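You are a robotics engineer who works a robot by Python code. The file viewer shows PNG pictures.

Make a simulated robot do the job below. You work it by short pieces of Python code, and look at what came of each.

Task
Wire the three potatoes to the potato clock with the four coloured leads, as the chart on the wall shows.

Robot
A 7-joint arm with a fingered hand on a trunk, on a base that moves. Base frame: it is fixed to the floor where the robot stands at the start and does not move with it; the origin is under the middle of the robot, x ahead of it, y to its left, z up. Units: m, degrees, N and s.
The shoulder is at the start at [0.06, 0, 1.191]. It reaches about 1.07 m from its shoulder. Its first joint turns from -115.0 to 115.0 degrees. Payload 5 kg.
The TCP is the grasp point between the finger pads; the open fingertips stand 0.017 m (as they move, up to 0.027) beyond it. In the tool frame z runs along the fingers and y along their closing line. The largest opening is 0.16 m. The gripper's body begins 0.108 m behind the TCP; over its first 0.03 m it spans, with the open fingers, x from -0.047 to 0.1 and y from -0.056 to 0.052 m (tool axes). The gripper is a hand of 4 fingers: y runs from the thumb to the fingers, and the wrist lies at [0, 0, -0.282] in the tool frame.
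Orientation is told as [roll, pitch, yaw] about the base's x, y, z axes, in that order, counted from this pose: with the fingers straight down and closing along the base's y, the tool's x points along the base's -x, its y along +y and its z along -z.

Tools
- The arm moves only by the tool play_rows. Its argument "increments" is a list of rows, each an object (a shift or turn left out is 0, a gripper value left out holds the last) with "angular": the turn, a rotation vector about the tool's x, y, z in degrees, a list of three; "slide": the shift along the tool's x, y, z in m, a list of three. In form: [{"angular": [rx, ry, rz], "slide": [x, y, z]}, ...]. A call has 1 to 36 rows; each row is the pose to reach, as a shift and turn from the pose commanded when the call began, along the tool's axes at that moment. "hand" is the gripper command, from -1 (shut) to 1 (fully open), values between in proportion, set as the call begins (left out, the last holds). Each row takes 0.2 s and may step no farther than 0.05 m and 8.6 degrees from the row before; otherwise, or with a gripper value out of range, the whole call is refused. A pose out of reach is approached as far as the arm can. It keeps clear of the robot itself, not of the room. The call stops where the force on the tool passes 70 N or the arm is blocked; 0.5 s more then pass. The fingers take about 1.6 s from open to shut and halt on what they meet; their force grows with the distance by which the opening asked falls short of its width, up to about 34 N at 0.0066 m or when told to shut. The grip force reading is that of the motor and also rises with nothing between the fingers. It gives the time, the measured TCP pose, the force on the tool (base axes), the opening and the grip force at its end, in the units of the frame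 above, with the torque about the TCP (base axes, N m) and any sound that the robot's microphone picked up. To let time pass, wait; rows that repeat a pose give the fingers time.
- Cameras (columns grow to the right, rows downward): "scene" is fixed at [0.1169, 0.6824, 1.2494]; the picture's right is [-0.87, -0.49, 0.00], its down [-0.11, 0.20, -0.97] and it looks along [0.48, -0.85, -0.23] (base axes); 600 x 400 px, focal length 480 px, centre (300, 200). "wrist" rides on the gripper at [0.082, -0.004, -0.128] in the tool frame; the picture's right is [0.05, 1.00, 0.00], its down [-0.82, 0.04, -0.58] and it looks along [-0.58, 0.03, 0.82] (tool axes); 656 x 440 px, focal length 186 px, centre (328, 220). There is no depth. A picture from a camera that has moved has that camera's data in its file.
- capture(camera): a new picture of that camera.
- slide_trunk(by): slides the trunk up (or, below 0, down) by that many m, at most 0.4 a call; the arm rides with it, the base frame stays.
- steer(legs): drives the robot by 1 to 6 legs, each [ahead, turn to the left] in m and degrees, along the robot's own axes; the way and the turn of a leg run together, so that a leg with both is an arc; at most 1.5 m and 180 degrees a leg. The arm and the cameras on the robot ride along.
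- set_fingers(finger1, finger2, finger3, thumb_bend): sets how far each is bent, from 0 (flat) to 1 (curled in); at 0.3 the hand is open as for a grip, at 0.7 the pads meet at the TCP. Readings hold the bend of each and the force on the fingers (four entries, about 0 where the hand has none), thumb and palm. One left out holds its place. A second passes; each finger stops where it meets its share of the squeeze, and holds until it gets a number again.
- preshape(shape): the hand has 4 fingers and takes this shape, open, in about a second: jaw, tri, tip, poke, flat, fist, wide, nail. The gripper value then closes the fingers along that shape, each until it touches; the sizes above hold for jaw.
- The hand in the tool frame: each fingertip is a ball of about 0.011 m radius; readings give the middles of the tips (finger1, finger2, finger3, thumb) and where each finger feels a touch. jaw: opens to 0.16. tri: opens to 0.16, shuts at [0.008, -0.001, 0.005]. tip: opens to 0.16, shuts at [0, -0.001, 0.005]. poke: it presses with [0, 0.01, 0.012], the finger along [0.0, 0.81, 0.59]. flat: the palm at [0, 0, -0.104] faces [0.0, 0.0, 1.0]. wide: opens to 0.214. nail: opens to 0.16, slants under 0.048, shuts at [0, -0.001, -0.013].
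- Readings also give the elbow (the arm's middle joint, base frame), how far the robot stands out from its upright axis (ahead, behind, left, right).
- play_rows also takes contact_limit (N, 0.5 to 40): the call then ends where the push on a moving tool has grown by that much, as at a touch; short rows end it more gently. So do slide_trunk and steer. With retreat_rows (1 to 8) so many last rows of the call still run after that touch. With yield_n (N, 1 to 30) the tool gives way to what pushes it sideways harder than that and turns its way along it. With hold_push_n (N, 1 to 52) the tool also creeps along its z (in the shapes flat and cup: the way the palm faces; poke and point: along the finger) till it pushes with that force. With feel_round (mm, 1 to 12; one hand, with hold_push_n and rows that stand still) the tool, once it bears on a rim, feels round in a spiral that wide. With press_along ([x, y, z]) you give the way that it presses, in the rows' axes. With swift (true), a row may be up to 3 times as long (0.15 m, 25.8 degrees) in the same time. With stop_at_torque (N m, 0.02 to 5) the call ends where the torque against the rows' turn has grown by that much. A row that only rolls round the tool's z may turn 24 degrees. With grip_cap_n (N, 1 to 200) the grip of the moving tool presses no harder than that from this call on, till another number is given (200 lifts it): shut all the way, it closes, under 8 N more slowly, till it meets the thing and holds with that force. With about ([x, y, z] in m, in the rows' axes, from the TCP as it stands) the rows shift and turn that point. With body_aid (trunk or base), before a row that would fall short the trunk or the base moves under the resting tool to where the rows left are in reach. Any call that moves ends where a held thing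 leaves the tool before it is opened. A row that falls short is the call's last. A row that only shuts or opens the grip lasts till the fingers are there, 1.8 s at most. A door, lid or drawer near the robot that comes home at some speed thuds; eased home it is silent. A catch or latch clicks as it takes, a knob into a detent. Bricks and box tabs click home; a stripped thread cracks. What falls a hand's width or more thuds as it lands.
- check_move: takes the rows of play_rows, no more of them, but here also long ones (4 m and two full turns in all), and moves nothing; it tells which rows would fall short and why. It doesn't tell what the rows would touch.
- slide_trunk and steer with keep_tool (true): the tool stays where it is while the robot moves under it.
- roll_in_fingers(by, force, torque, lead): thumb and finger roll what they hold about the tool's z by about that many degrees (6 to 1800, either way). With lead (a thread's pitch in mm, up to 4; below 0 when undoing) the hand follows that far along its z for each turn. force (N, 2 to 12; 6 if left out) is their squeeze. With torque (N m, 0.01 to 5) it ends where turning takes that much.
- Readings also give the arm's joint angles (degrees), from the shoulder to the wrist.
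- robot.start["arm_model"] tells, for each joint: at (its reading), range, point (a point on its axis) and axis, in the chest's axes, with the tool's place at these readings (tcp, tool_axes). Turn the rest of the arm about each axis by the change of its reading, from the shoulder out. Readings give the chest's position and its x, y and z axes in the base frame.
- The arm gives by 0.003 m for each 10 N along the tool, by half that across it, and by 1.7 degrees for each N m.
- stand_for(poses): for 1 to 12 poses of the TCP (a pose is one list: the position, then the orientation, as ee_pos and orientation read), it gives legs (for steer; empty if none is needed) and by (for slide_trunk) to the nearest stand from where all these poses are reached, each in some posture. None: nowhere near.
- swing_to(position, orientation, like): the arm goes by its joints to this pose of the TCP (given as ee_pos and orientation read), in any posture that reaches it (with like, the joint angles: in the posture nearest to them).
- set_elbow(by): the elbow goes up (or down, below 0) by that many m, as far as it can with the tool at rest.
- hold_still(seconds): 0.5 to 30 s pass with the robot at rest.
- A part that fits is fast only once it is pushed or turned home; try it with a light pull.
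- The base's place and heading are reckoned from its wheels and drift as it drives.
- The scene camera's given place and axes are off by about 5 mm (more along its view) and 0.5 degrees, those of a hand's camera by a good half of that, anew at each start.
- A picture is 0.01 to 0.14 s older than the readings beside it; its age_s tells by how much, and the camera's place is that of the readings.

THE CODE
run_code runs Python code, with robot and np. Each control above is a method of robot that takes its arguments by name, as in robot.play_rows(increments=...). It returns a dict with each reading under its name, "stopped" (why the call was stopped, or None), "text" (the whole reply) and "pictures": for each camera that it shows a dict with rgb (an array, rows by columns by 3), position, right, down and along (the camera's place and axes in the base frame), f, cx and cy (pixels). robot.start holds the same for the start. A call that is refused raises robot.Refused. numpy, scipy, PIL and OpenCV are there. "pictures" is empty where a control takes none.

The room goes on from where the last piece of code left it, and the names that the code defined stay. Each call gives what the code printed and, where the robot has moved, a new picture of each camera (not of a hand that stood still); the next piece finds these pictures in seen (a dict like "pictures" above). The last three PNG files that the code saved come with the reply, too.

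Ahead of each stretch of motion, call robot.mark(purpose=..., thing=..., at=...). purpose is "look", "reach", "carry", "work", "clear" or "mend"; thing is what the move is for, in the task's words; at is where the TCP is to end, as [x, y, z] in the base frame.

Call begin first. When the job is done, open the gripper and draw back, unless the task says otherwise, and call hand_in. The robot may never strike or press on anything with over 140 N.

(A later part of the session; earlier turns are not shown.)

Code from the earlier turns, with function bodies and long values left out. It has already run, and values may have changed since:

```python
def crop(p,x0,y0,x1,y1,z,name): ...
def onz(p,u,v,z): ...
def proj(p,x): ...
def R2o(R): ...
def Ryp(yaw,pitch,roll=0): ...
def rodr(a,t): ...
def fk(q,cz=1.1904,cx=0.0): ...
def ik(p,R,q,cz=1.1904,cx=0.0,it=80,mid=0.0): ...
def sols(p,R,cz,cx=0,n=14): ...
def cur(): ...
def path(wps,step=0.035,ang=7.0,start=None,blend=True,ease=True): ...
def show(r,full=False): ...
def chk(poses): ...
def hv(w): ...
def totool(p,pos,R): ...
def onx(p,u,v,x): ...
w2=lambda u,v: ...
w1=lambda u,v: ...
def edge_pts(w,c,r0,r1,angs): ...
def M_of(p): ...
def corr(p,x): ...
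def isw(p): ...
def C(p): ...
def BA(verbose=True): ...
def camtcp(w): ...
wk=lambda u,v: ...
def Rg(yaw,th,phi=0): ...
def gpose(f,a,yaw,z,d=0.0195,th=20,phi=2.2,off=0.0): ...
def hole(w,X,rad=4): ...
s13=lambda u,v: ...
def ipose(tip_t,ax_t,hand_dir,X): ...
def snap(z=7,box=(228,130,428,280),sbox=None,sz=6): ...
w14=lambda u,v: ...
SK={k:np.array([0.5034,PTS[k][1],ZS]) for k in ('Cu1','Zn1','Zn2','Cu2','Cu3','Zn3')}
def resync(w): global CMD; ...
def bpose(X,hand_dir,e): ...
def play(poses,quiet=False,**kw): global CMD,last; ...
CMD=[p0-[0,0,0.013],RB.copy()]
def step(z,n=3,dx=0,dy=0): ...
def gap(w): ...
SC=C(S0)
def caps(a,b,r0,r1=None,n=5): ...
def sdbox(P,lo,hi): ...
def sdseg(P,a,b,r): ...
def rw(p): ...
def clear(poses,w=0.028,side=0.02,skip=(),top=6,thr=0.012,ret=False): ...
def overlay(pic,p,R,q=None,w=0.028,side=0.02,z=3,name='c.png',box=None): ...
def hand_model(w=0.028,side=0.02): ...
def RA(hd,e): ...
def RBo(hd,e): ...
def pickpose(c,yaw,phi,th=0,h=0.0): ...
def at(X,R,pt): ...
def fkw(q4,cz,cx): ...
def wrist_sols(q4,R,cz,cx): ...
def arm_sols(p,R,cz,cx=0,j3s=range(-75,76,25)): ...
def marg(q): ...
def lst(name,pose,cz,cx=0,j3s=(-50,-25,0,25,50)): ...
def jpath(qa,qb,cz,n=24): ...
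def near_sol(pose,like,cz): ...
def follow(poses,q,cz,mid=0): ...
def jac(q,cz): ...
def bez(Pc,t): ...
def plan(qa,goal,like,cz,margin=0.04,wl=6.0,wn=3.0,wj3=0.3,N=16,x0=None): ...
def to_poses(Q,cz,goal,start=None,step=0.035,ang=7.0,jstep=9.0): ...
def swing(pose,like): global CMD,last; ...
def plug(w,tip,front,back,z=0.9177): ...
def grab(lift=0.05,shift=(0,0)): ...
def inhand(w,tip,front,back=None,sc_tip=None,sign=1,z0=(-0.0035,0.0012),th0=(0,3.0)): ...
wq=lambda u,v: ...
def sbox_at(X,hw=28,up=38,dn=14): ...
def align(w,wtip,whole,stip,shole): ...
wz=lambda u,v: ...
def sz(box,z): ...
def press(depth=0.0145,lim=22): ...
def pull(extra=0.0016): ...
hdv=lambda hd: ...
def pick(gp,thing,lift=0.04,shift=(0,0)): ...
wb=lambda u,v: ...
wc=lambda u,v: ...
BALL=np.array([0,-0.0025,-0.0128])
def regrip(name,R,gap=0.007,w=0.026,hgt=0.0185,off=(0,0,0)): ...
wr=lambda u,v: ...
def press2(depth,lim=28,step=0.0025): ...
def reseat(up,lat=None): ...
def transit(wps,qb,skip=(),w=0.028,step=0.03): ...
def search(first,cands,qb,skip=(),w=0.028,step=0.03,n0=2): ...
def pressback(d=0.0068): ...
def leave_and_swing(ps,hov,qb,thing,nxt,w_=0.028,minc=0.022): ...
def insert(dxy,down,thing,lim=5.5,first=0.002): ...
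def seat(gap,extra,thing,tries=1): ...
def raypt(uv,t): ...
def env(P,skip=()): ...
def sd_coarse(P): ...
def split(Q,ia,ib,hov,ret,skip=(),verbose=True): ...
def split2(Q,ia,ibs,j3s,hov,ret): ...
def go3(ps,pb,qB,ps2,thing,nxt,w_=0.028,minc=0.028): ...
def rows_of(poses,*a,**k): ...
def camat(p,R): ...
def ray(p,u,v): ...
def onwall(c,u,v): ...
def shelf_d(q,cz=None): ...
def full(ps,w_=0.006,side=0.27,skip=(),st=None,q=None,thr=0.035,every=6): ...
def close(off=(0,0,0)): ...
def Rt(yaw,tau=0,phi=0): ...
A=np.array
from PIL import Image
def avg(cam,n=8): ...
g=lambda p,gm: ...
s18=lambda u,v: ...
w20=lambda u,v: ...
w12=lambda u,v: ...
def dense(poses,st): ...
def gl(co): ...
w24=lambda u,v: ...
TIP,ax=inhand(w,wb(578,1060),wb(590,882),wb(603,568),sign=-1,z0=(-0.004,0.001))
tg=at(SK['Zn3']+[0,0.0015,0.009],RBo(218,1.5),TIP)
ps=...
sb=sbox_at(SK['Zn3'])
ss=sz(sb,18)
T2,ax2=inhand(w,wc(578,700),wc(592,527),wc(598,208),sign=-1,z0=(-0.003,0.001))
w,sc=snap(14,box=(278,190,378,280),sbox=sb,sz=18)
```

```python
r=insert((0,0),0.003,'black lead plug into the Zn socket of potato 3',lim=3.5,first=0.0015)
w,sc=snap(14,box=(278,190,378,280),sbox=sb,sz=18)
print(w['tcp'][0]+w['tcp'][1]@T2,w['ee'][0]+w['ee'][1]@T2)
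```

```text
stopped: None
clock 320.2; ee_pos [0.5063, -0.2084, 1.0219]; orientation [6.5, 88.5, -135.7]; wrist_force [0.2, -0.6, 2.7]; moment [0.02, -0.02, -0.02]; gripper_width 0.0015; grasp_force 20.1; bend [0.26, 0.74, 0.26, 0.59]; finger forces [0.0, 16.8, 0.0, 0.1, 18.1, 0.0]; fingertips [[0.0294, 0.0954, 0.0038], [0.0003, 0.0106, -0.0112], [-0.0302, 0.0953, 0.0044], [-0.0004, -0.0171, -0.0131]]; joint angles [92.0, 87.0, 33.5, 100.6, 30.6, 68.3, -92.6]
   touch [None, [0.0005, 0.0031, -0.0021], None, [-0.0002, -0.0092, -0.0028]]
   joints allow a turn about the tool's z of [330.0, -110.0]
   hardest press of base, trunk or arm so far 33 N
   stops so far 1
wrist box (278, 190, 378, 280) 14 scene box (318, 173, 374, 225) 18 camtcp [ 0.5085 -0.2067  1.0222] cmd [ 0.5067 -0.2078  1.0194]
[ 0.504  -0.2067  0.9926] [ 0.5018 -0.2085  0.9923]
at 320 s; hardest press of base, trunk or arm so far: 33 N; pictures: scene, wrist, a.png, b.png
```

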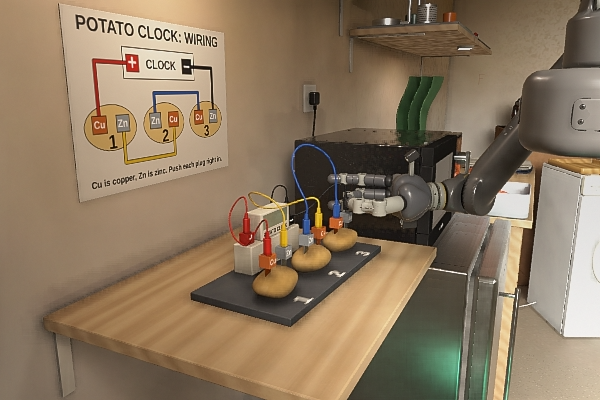

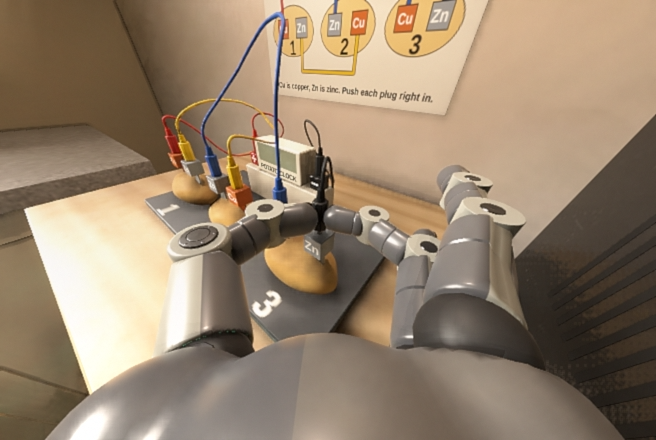

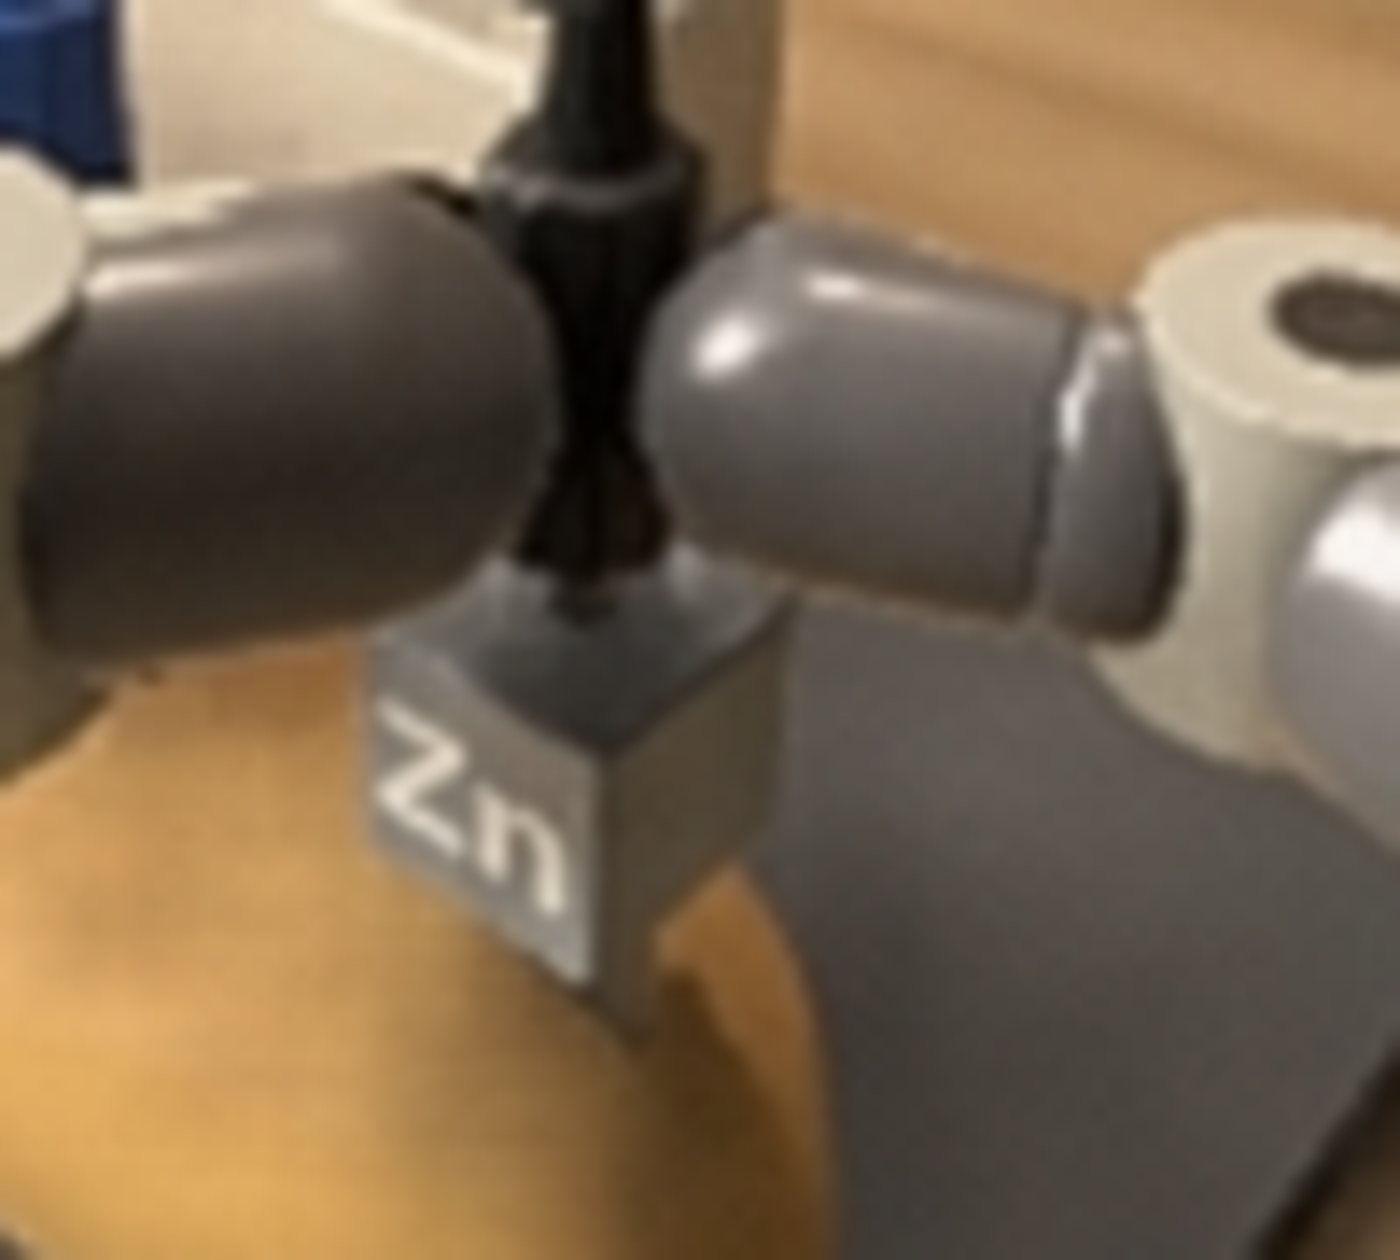

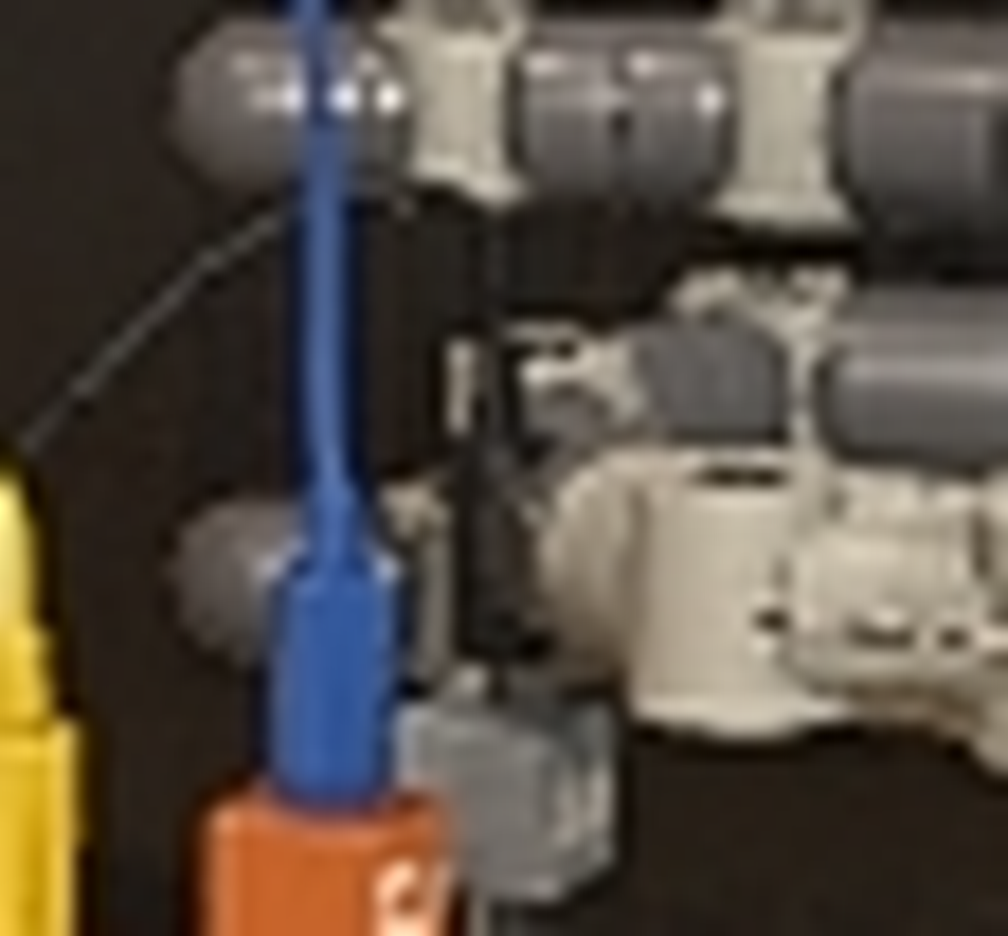

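```python
RB_=RBo(218,16)
clear(at(SK['Zn3']+[0,0,0.0185],RB_,BALL),w=0.026,side=0.27,skip=('blkR',),thr=0.02)
robot.mark(purpose='reach',thing='black lead plug in the Zn socket of potato 3 (pad grip)',at=[float(v) for v in at(SK['Zn3']+[0,0,0.0255],RB_,BALL)[0]])
pB,RB=regrip('Zn3',RB_,0.0069,off=A([-0.0010,0.0006,-0.0013]))
w,sc=snap(10,box=(258,160,398,270),sbox=sb,sz=18)
```

```text
thumbtip/cZn3 9mm@0  f2tip/cZn3 10mm@0  thumbtip/pCu3 15mm@0  thumbtip/cCu3 15mm@0  thumb/cCu3 19mm@0  thumb/pCu3 19mm@0
stopped: None
clock 322.0; ee_pos [0.5115, -0.2015, 1.0203]; orientation [-0.6, 74.1, -142.4]; wrist_force [-0.6, -0.3, 0.4]; moment [0.01, 0.0, 0.01]; gripper_width 0.0262; grasp_force 0.1; bend [0.01, 0.69, 0.03, 0.53]; finger forces [0.0, 0.0, 0.0, 0.0, 0.0, 0.1]; fingertips [[0.0294, 0.1246, -0.0147], [0.0, 0.0228, -0.0115], [-0.0306, 0.1236, -0.0146], [-0.0002, -0.0266, -0.0144]]; joint angles [88.2, 75.7, 32.7, 108.9, 40.2, 53.6, -87.0]
   joints allow a turn about the tool's z of [320.0, -140.0]
   hardest press of base, trunk or arm so far 33 N
   stops so far 1
wrist box (258, 160, 398, 270) 10 scene box (318, 173, 374, 225) 18 camtcp [ 0.514  -0.2019  1.0207] cmd [ 0.5136 -0.2023  1.0206]
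at 322 s; hardest press of base, trunk or arm so far: 33 N; pictures: scene, wrist, a.png, b.png
```

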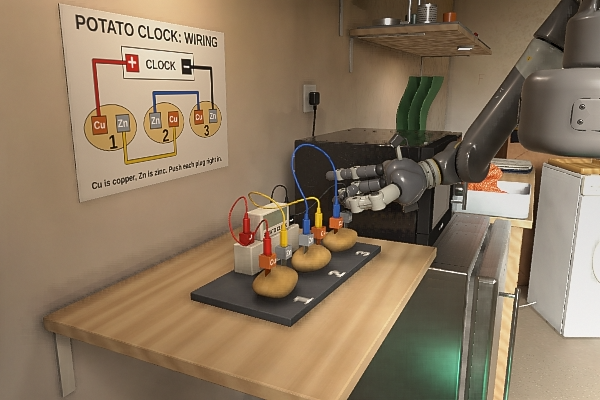

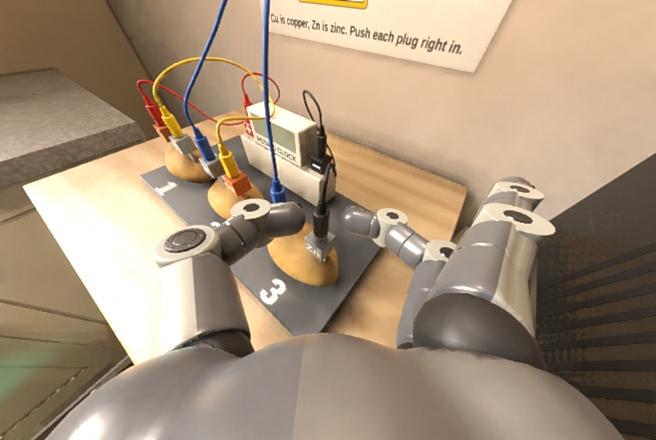

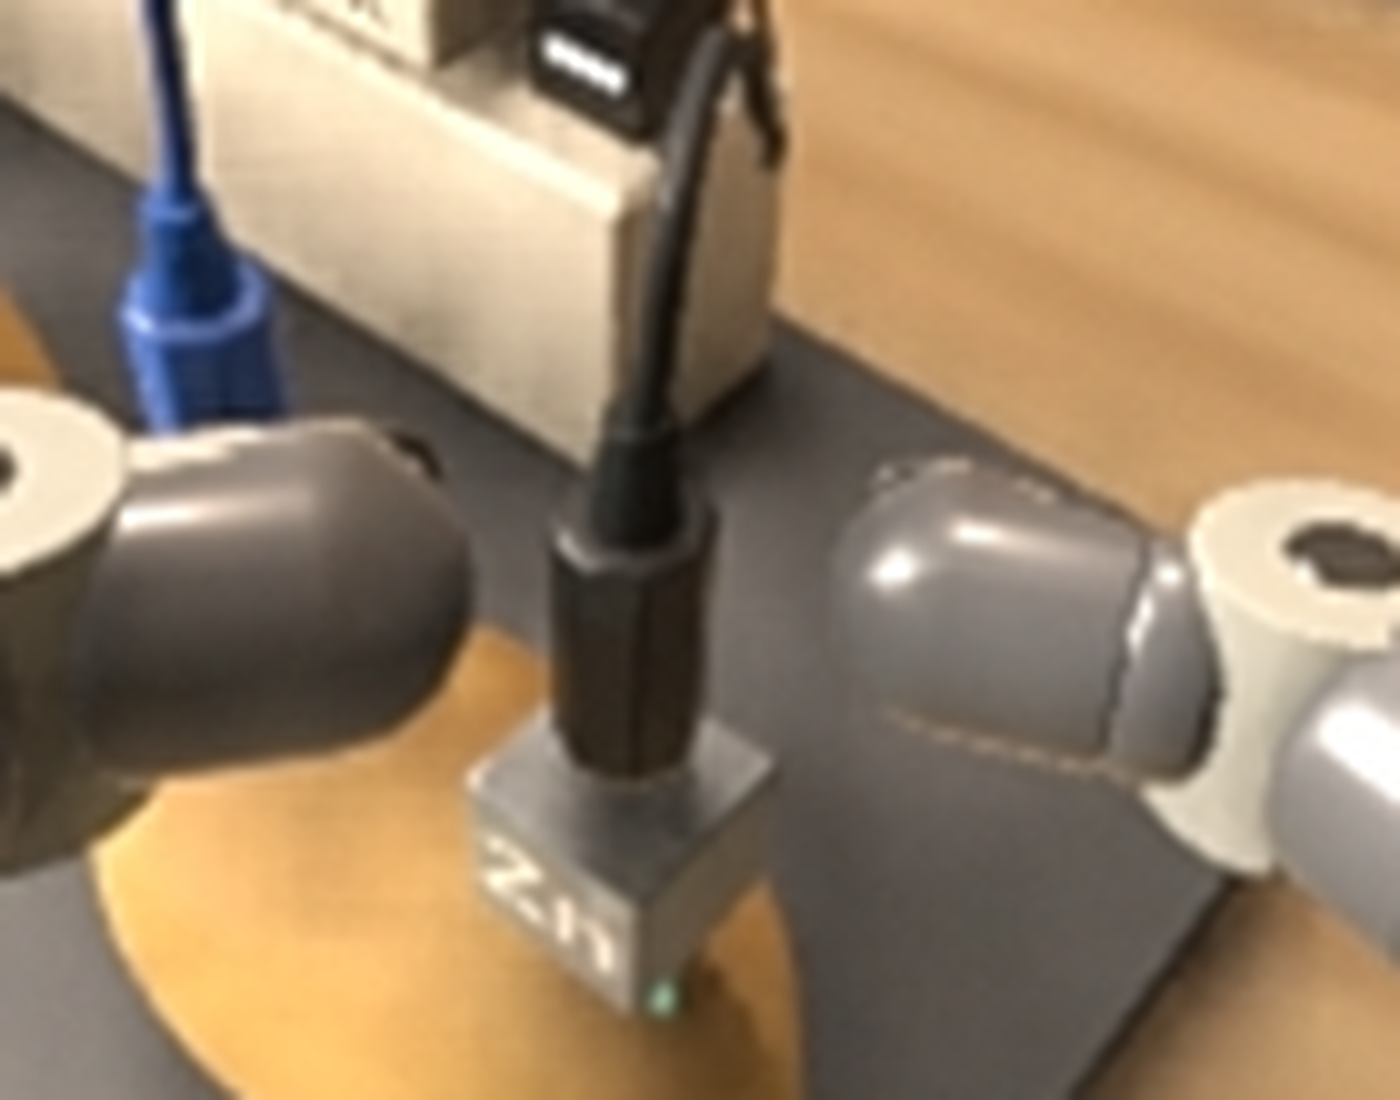

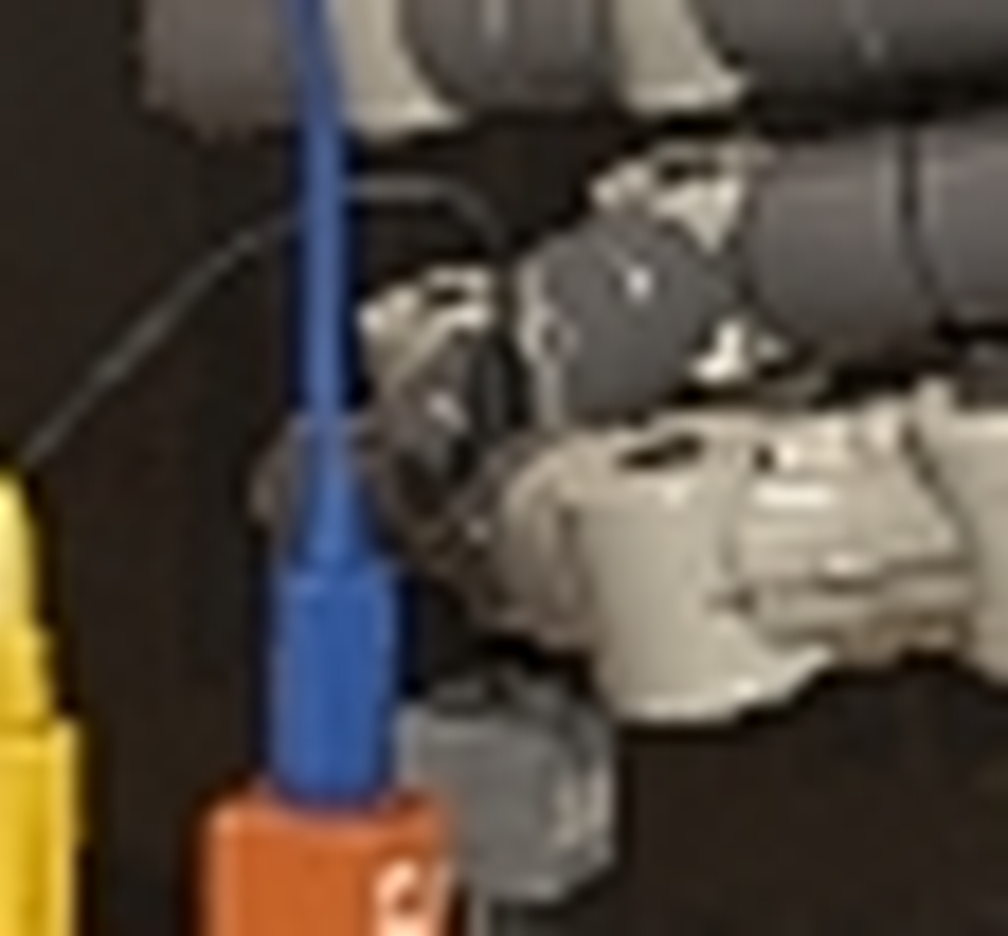

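```python
H=onz(C(w),*wr(620,783),1.0);ball=w['tcp'][0]+w['tcp'][1]@BALL;off=(H-ball)*[1,1,0];print('hole',H,'ball',ball,'off',off)
assert np.linalg.norm(off)<0.003
r=close(off*0.7)
res=seat(0.0069,0.0025,'black lead plug in the Zn socket of potato 3');print(res)
w,sc=snap(10,box=(258,160,398,270),sbox=sb,sz=18)
```

```text
hole [ 0.502  -0.2083  1.    ] ball [ 0.5028 -0.2075  1.0242] off [-0.0008 -0.0008 -0.    ]
close None [-1.1, 0.8, -0.3] 0.006 [0.0, 28.5, 0.1, 0.0, 29.3, 0.1] [None, [0.0, 0.005, -0.0125], None, [0.0006, -0.0075, -0.0144]]
press None [-2.3, 2.0, 18.9] snap [0.5139, -0.202, 1.0163] 0.0065 [None, [0.0009, 0.0048, -0.0114], None, [-0.0003, -0.008, -0.014]]
pull None [-1.73, 2.45, -0.22] [-2.0, 2.7, -0.6] None [0.5134, -0.2018, 1.0159]
lift None [-0.2, 0.2, -0.3] pop [0.5124, -0.2023, 1.0334]
press None [-1.7, -0.3, 20.6] snap [0.5136, -0.2016, 1.0156] 0.0067 [None, [0.0003, 0.005, -0.0115], None, [0.0003, -0.008, -0.0144]]
pull None [-0.25, 0.27, -6.13] [-0.7, 0.8, -6.5] None [0.5135, -0.2017, 1.0171]
holds
wrist box (258, 160, 398, 270) 10 scene box (318, 173, 374, 225) 18 camtcp [ 0.5143 -0.2019  1.0157] cmd [ 0.5125 -0.2022  1.0162]
at 332 s; hardest press of base, trunk or arm so far: 33 N; pictures: scene, wrist, a.png, b.png
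```

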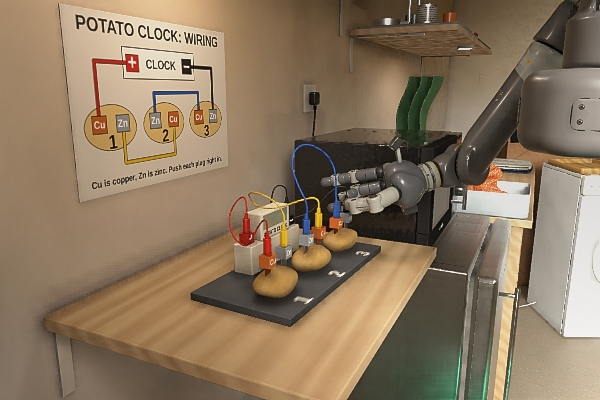

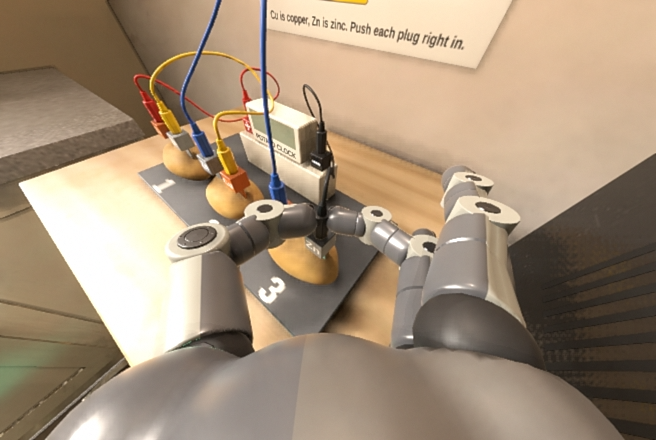

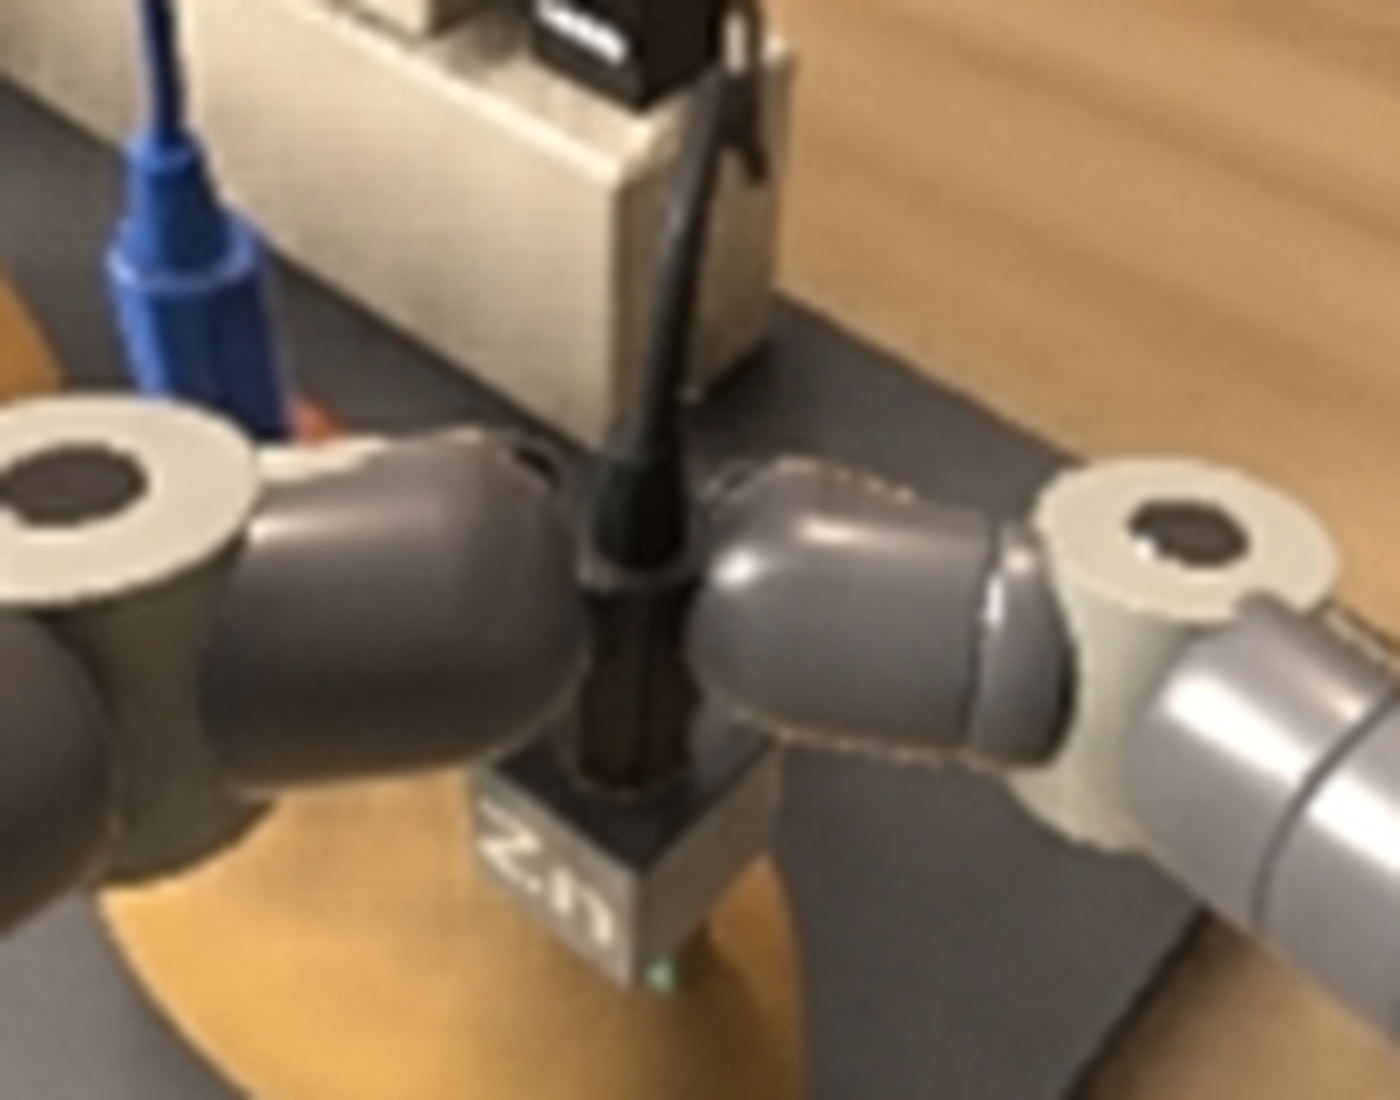

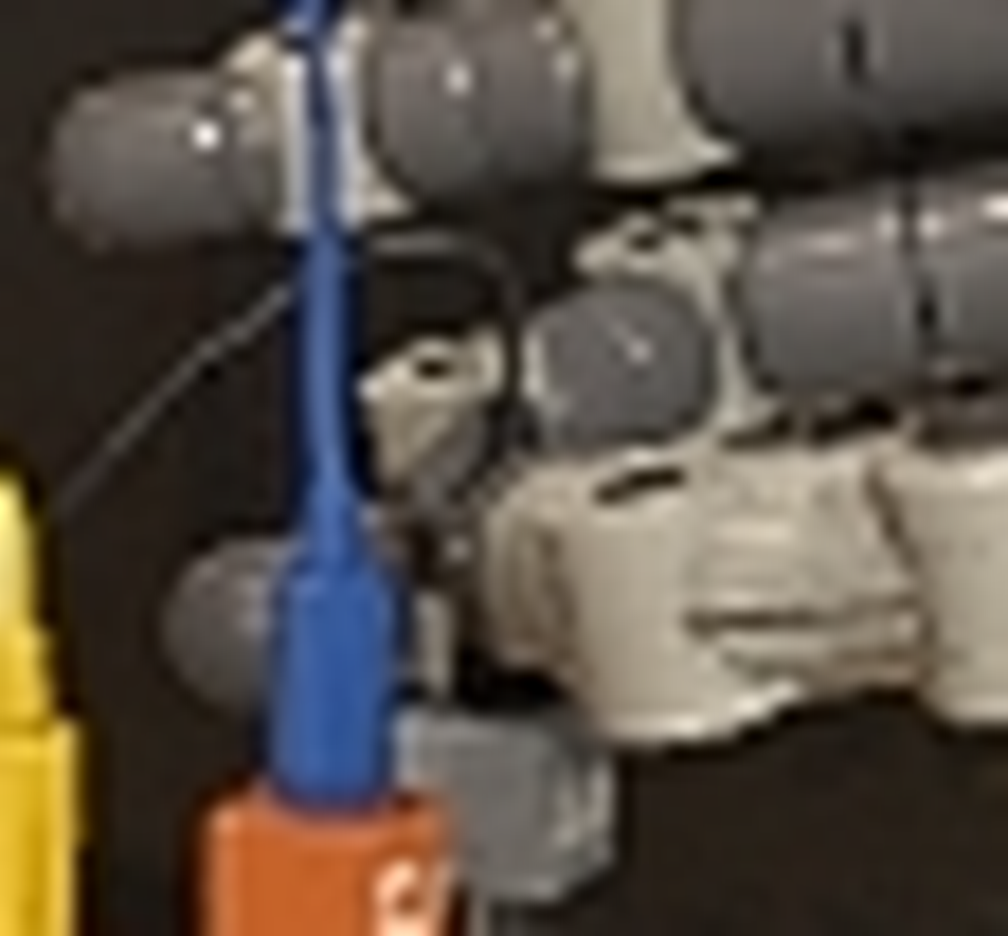

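```python
robot.mark(purpose='work',thing='black lead plug in the Zn socket of potato 3',at=[float(v) for v in CMD[0]-[0,0,0.001]])
r=pressback(0.0072);print(r['ee_pos'])
wa=avg('wrist',6);sa=avg('scene',6)
crop(wa,120,40,360,280,6,'a.png');crop(sa,220,170,370,300,9,'b.png')
```

```text
press back None [-1.0, 0.1, 12.6] None
[0.5133, -0.2022, 1.0155]
at 333 s; hardest press of base, trunk or arm so far: 33 N; pictures: scene, wrist, a.png, b.png
```

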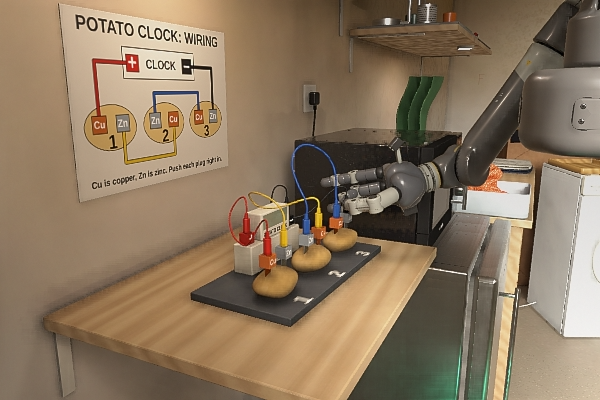

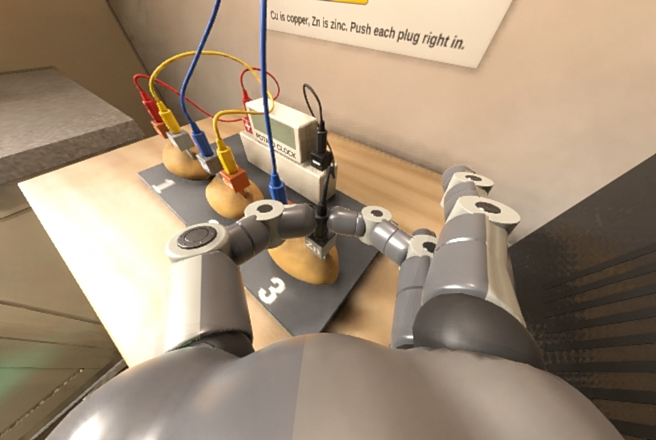

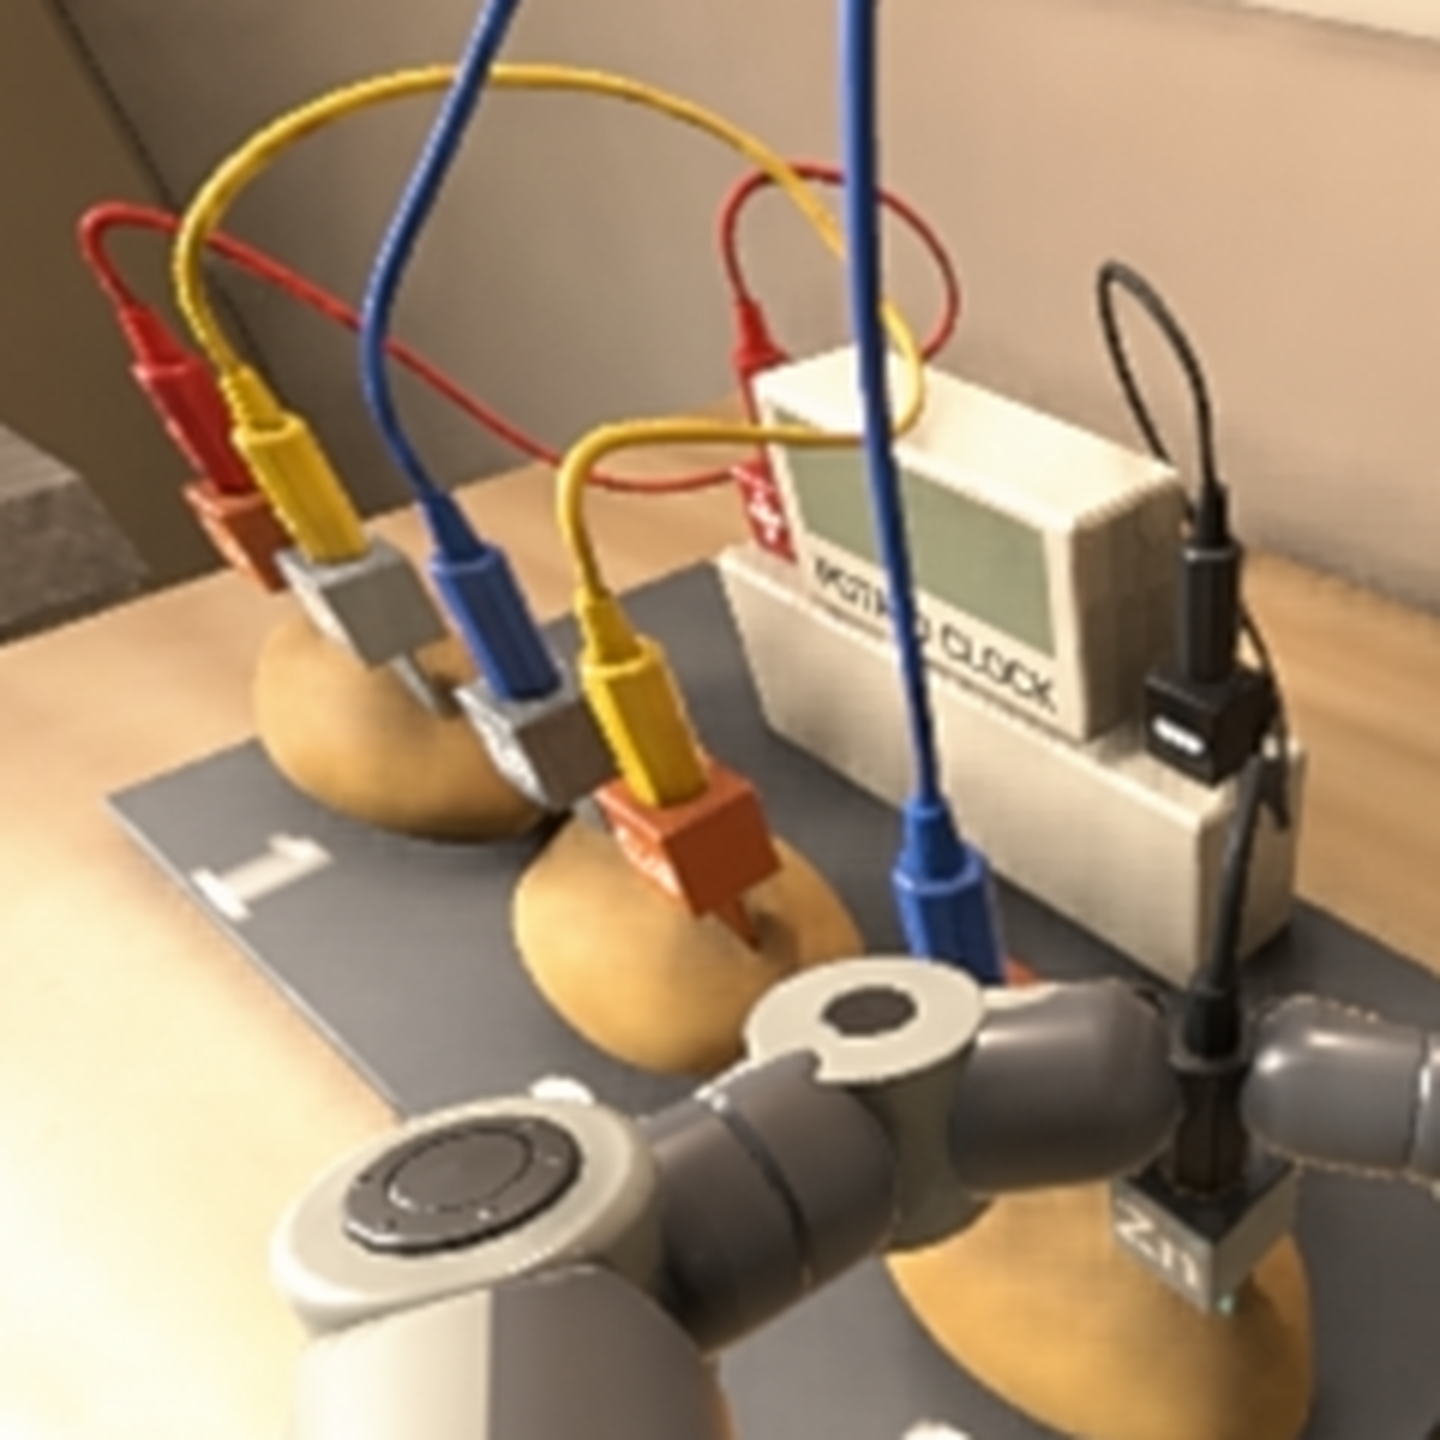

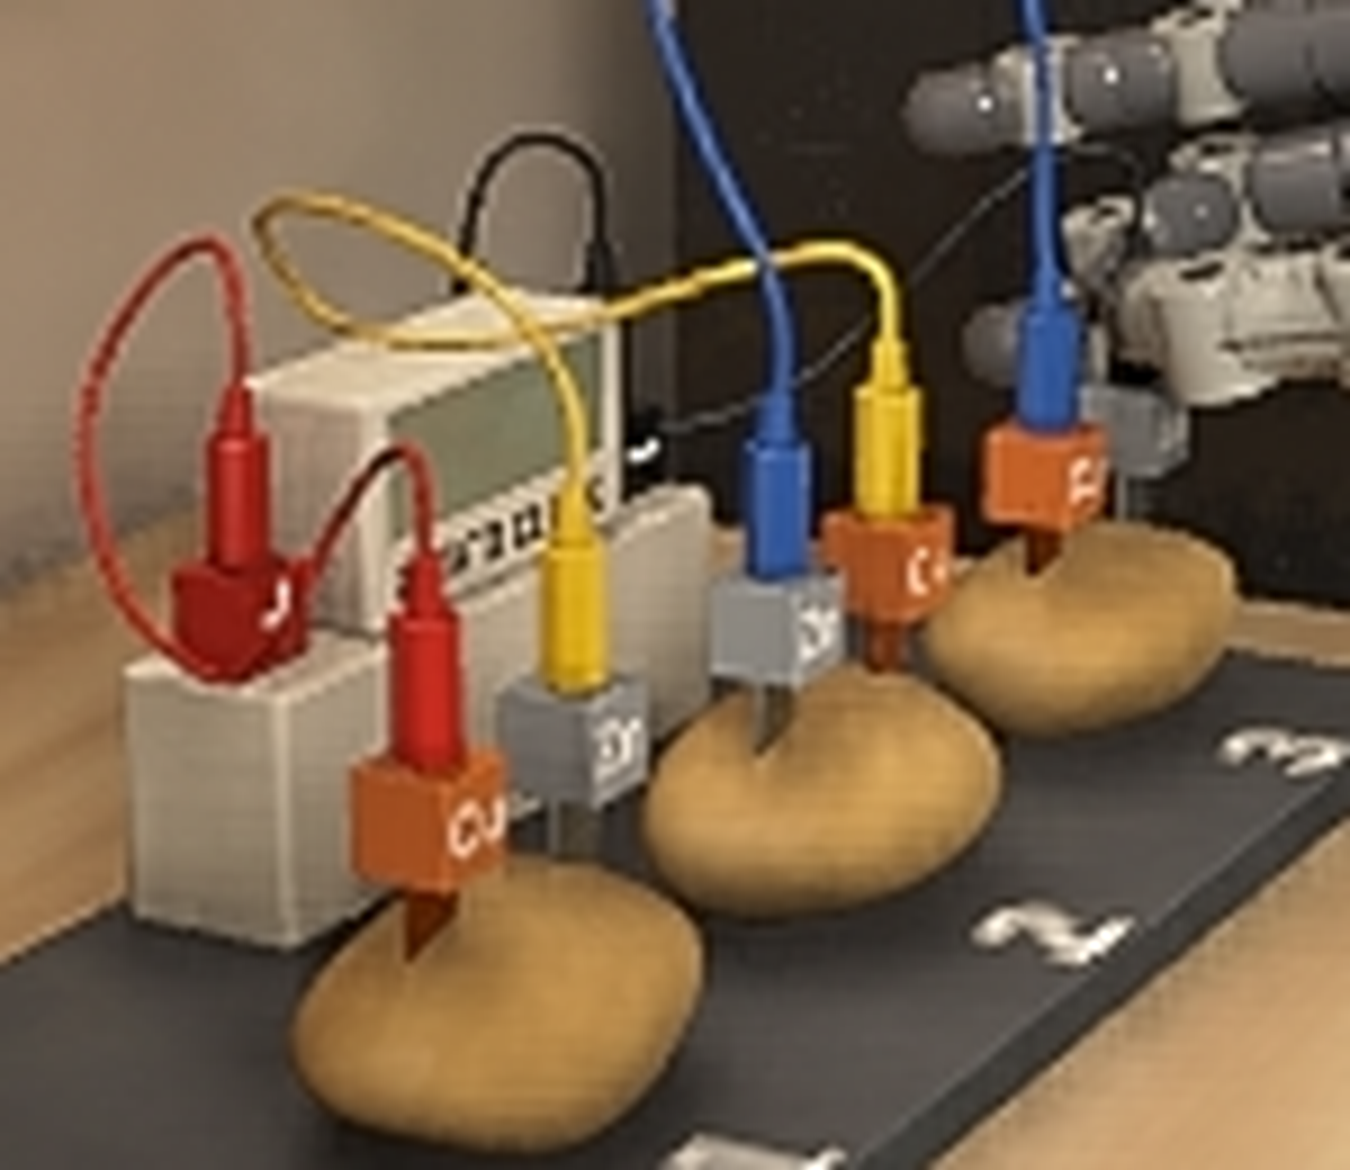

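```python
from PIL import ImageDraw
sa=avg('scene',16);wa=avg('wrist',16);cwa=C(wa)
def panel(img,cam,X,hw,hu,hd,z):
    u,v=proj(cam,X);b=(int(u)-hw,int(v)-hu,int(u)+hw,int(v)+hd)
    im=Image.fromarray(np.clip(img,0,255).astype(np.uint8)).crop(b).resize(((b[2]-b[0])*z,(b[3]-b[1])*z),Image.BICUBIC);d=ImageDraw.Draw(im)
    P=lambda Y:tuple((proj(cam,Y)-b[:2])*z)
    for h,r_ in((0,0.0065),(0.026,0.0065)):
        d.line([P(X+[r_*np.cos(a),r_*np.sin(a),h]) for a in np.linspace(0,2*np.pi,25)],fill=(0,255,0),width=1)
    for h in(0,-0.0195):
        d.line([P(X+[a*0.00975,b_*0.00975,h]) for a,b_ in((-1,-1),(-1,1),(1,1),(1,-1),(-1,-1))],fill=(0,255,255),width=1)
    return im
names=['plus','Cu1','Zn1','Zn2','Cu2','Cu3']
ims=[panel(sa['rgb'],SC,SK[n_],10,28,18,18) for n_ in names]
o=Image.new('RGB',(360*3,828*2))
for i_,im in enumerate(ims): o.paste(im,(360*(i_%3),828*(i_//3)))
o.save('a.png')
ims=[panel(wa['rgb'],cwa,SK[n_],20,34,20,12) for n_ in ['Cu1','Zn1','Zn2','Cu2','Cu3','minus']]
o=Image.new('RGB',(480*3,648*2))
for i_,im in enumerate(ims): o.paste(im,(480*(i_%3),648*(i_//3)))
o.save('b.png')
```

```text
at 333 s; hardest press of base, trunk or arm so far: 33 N; pictures: a.png, b.png
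```

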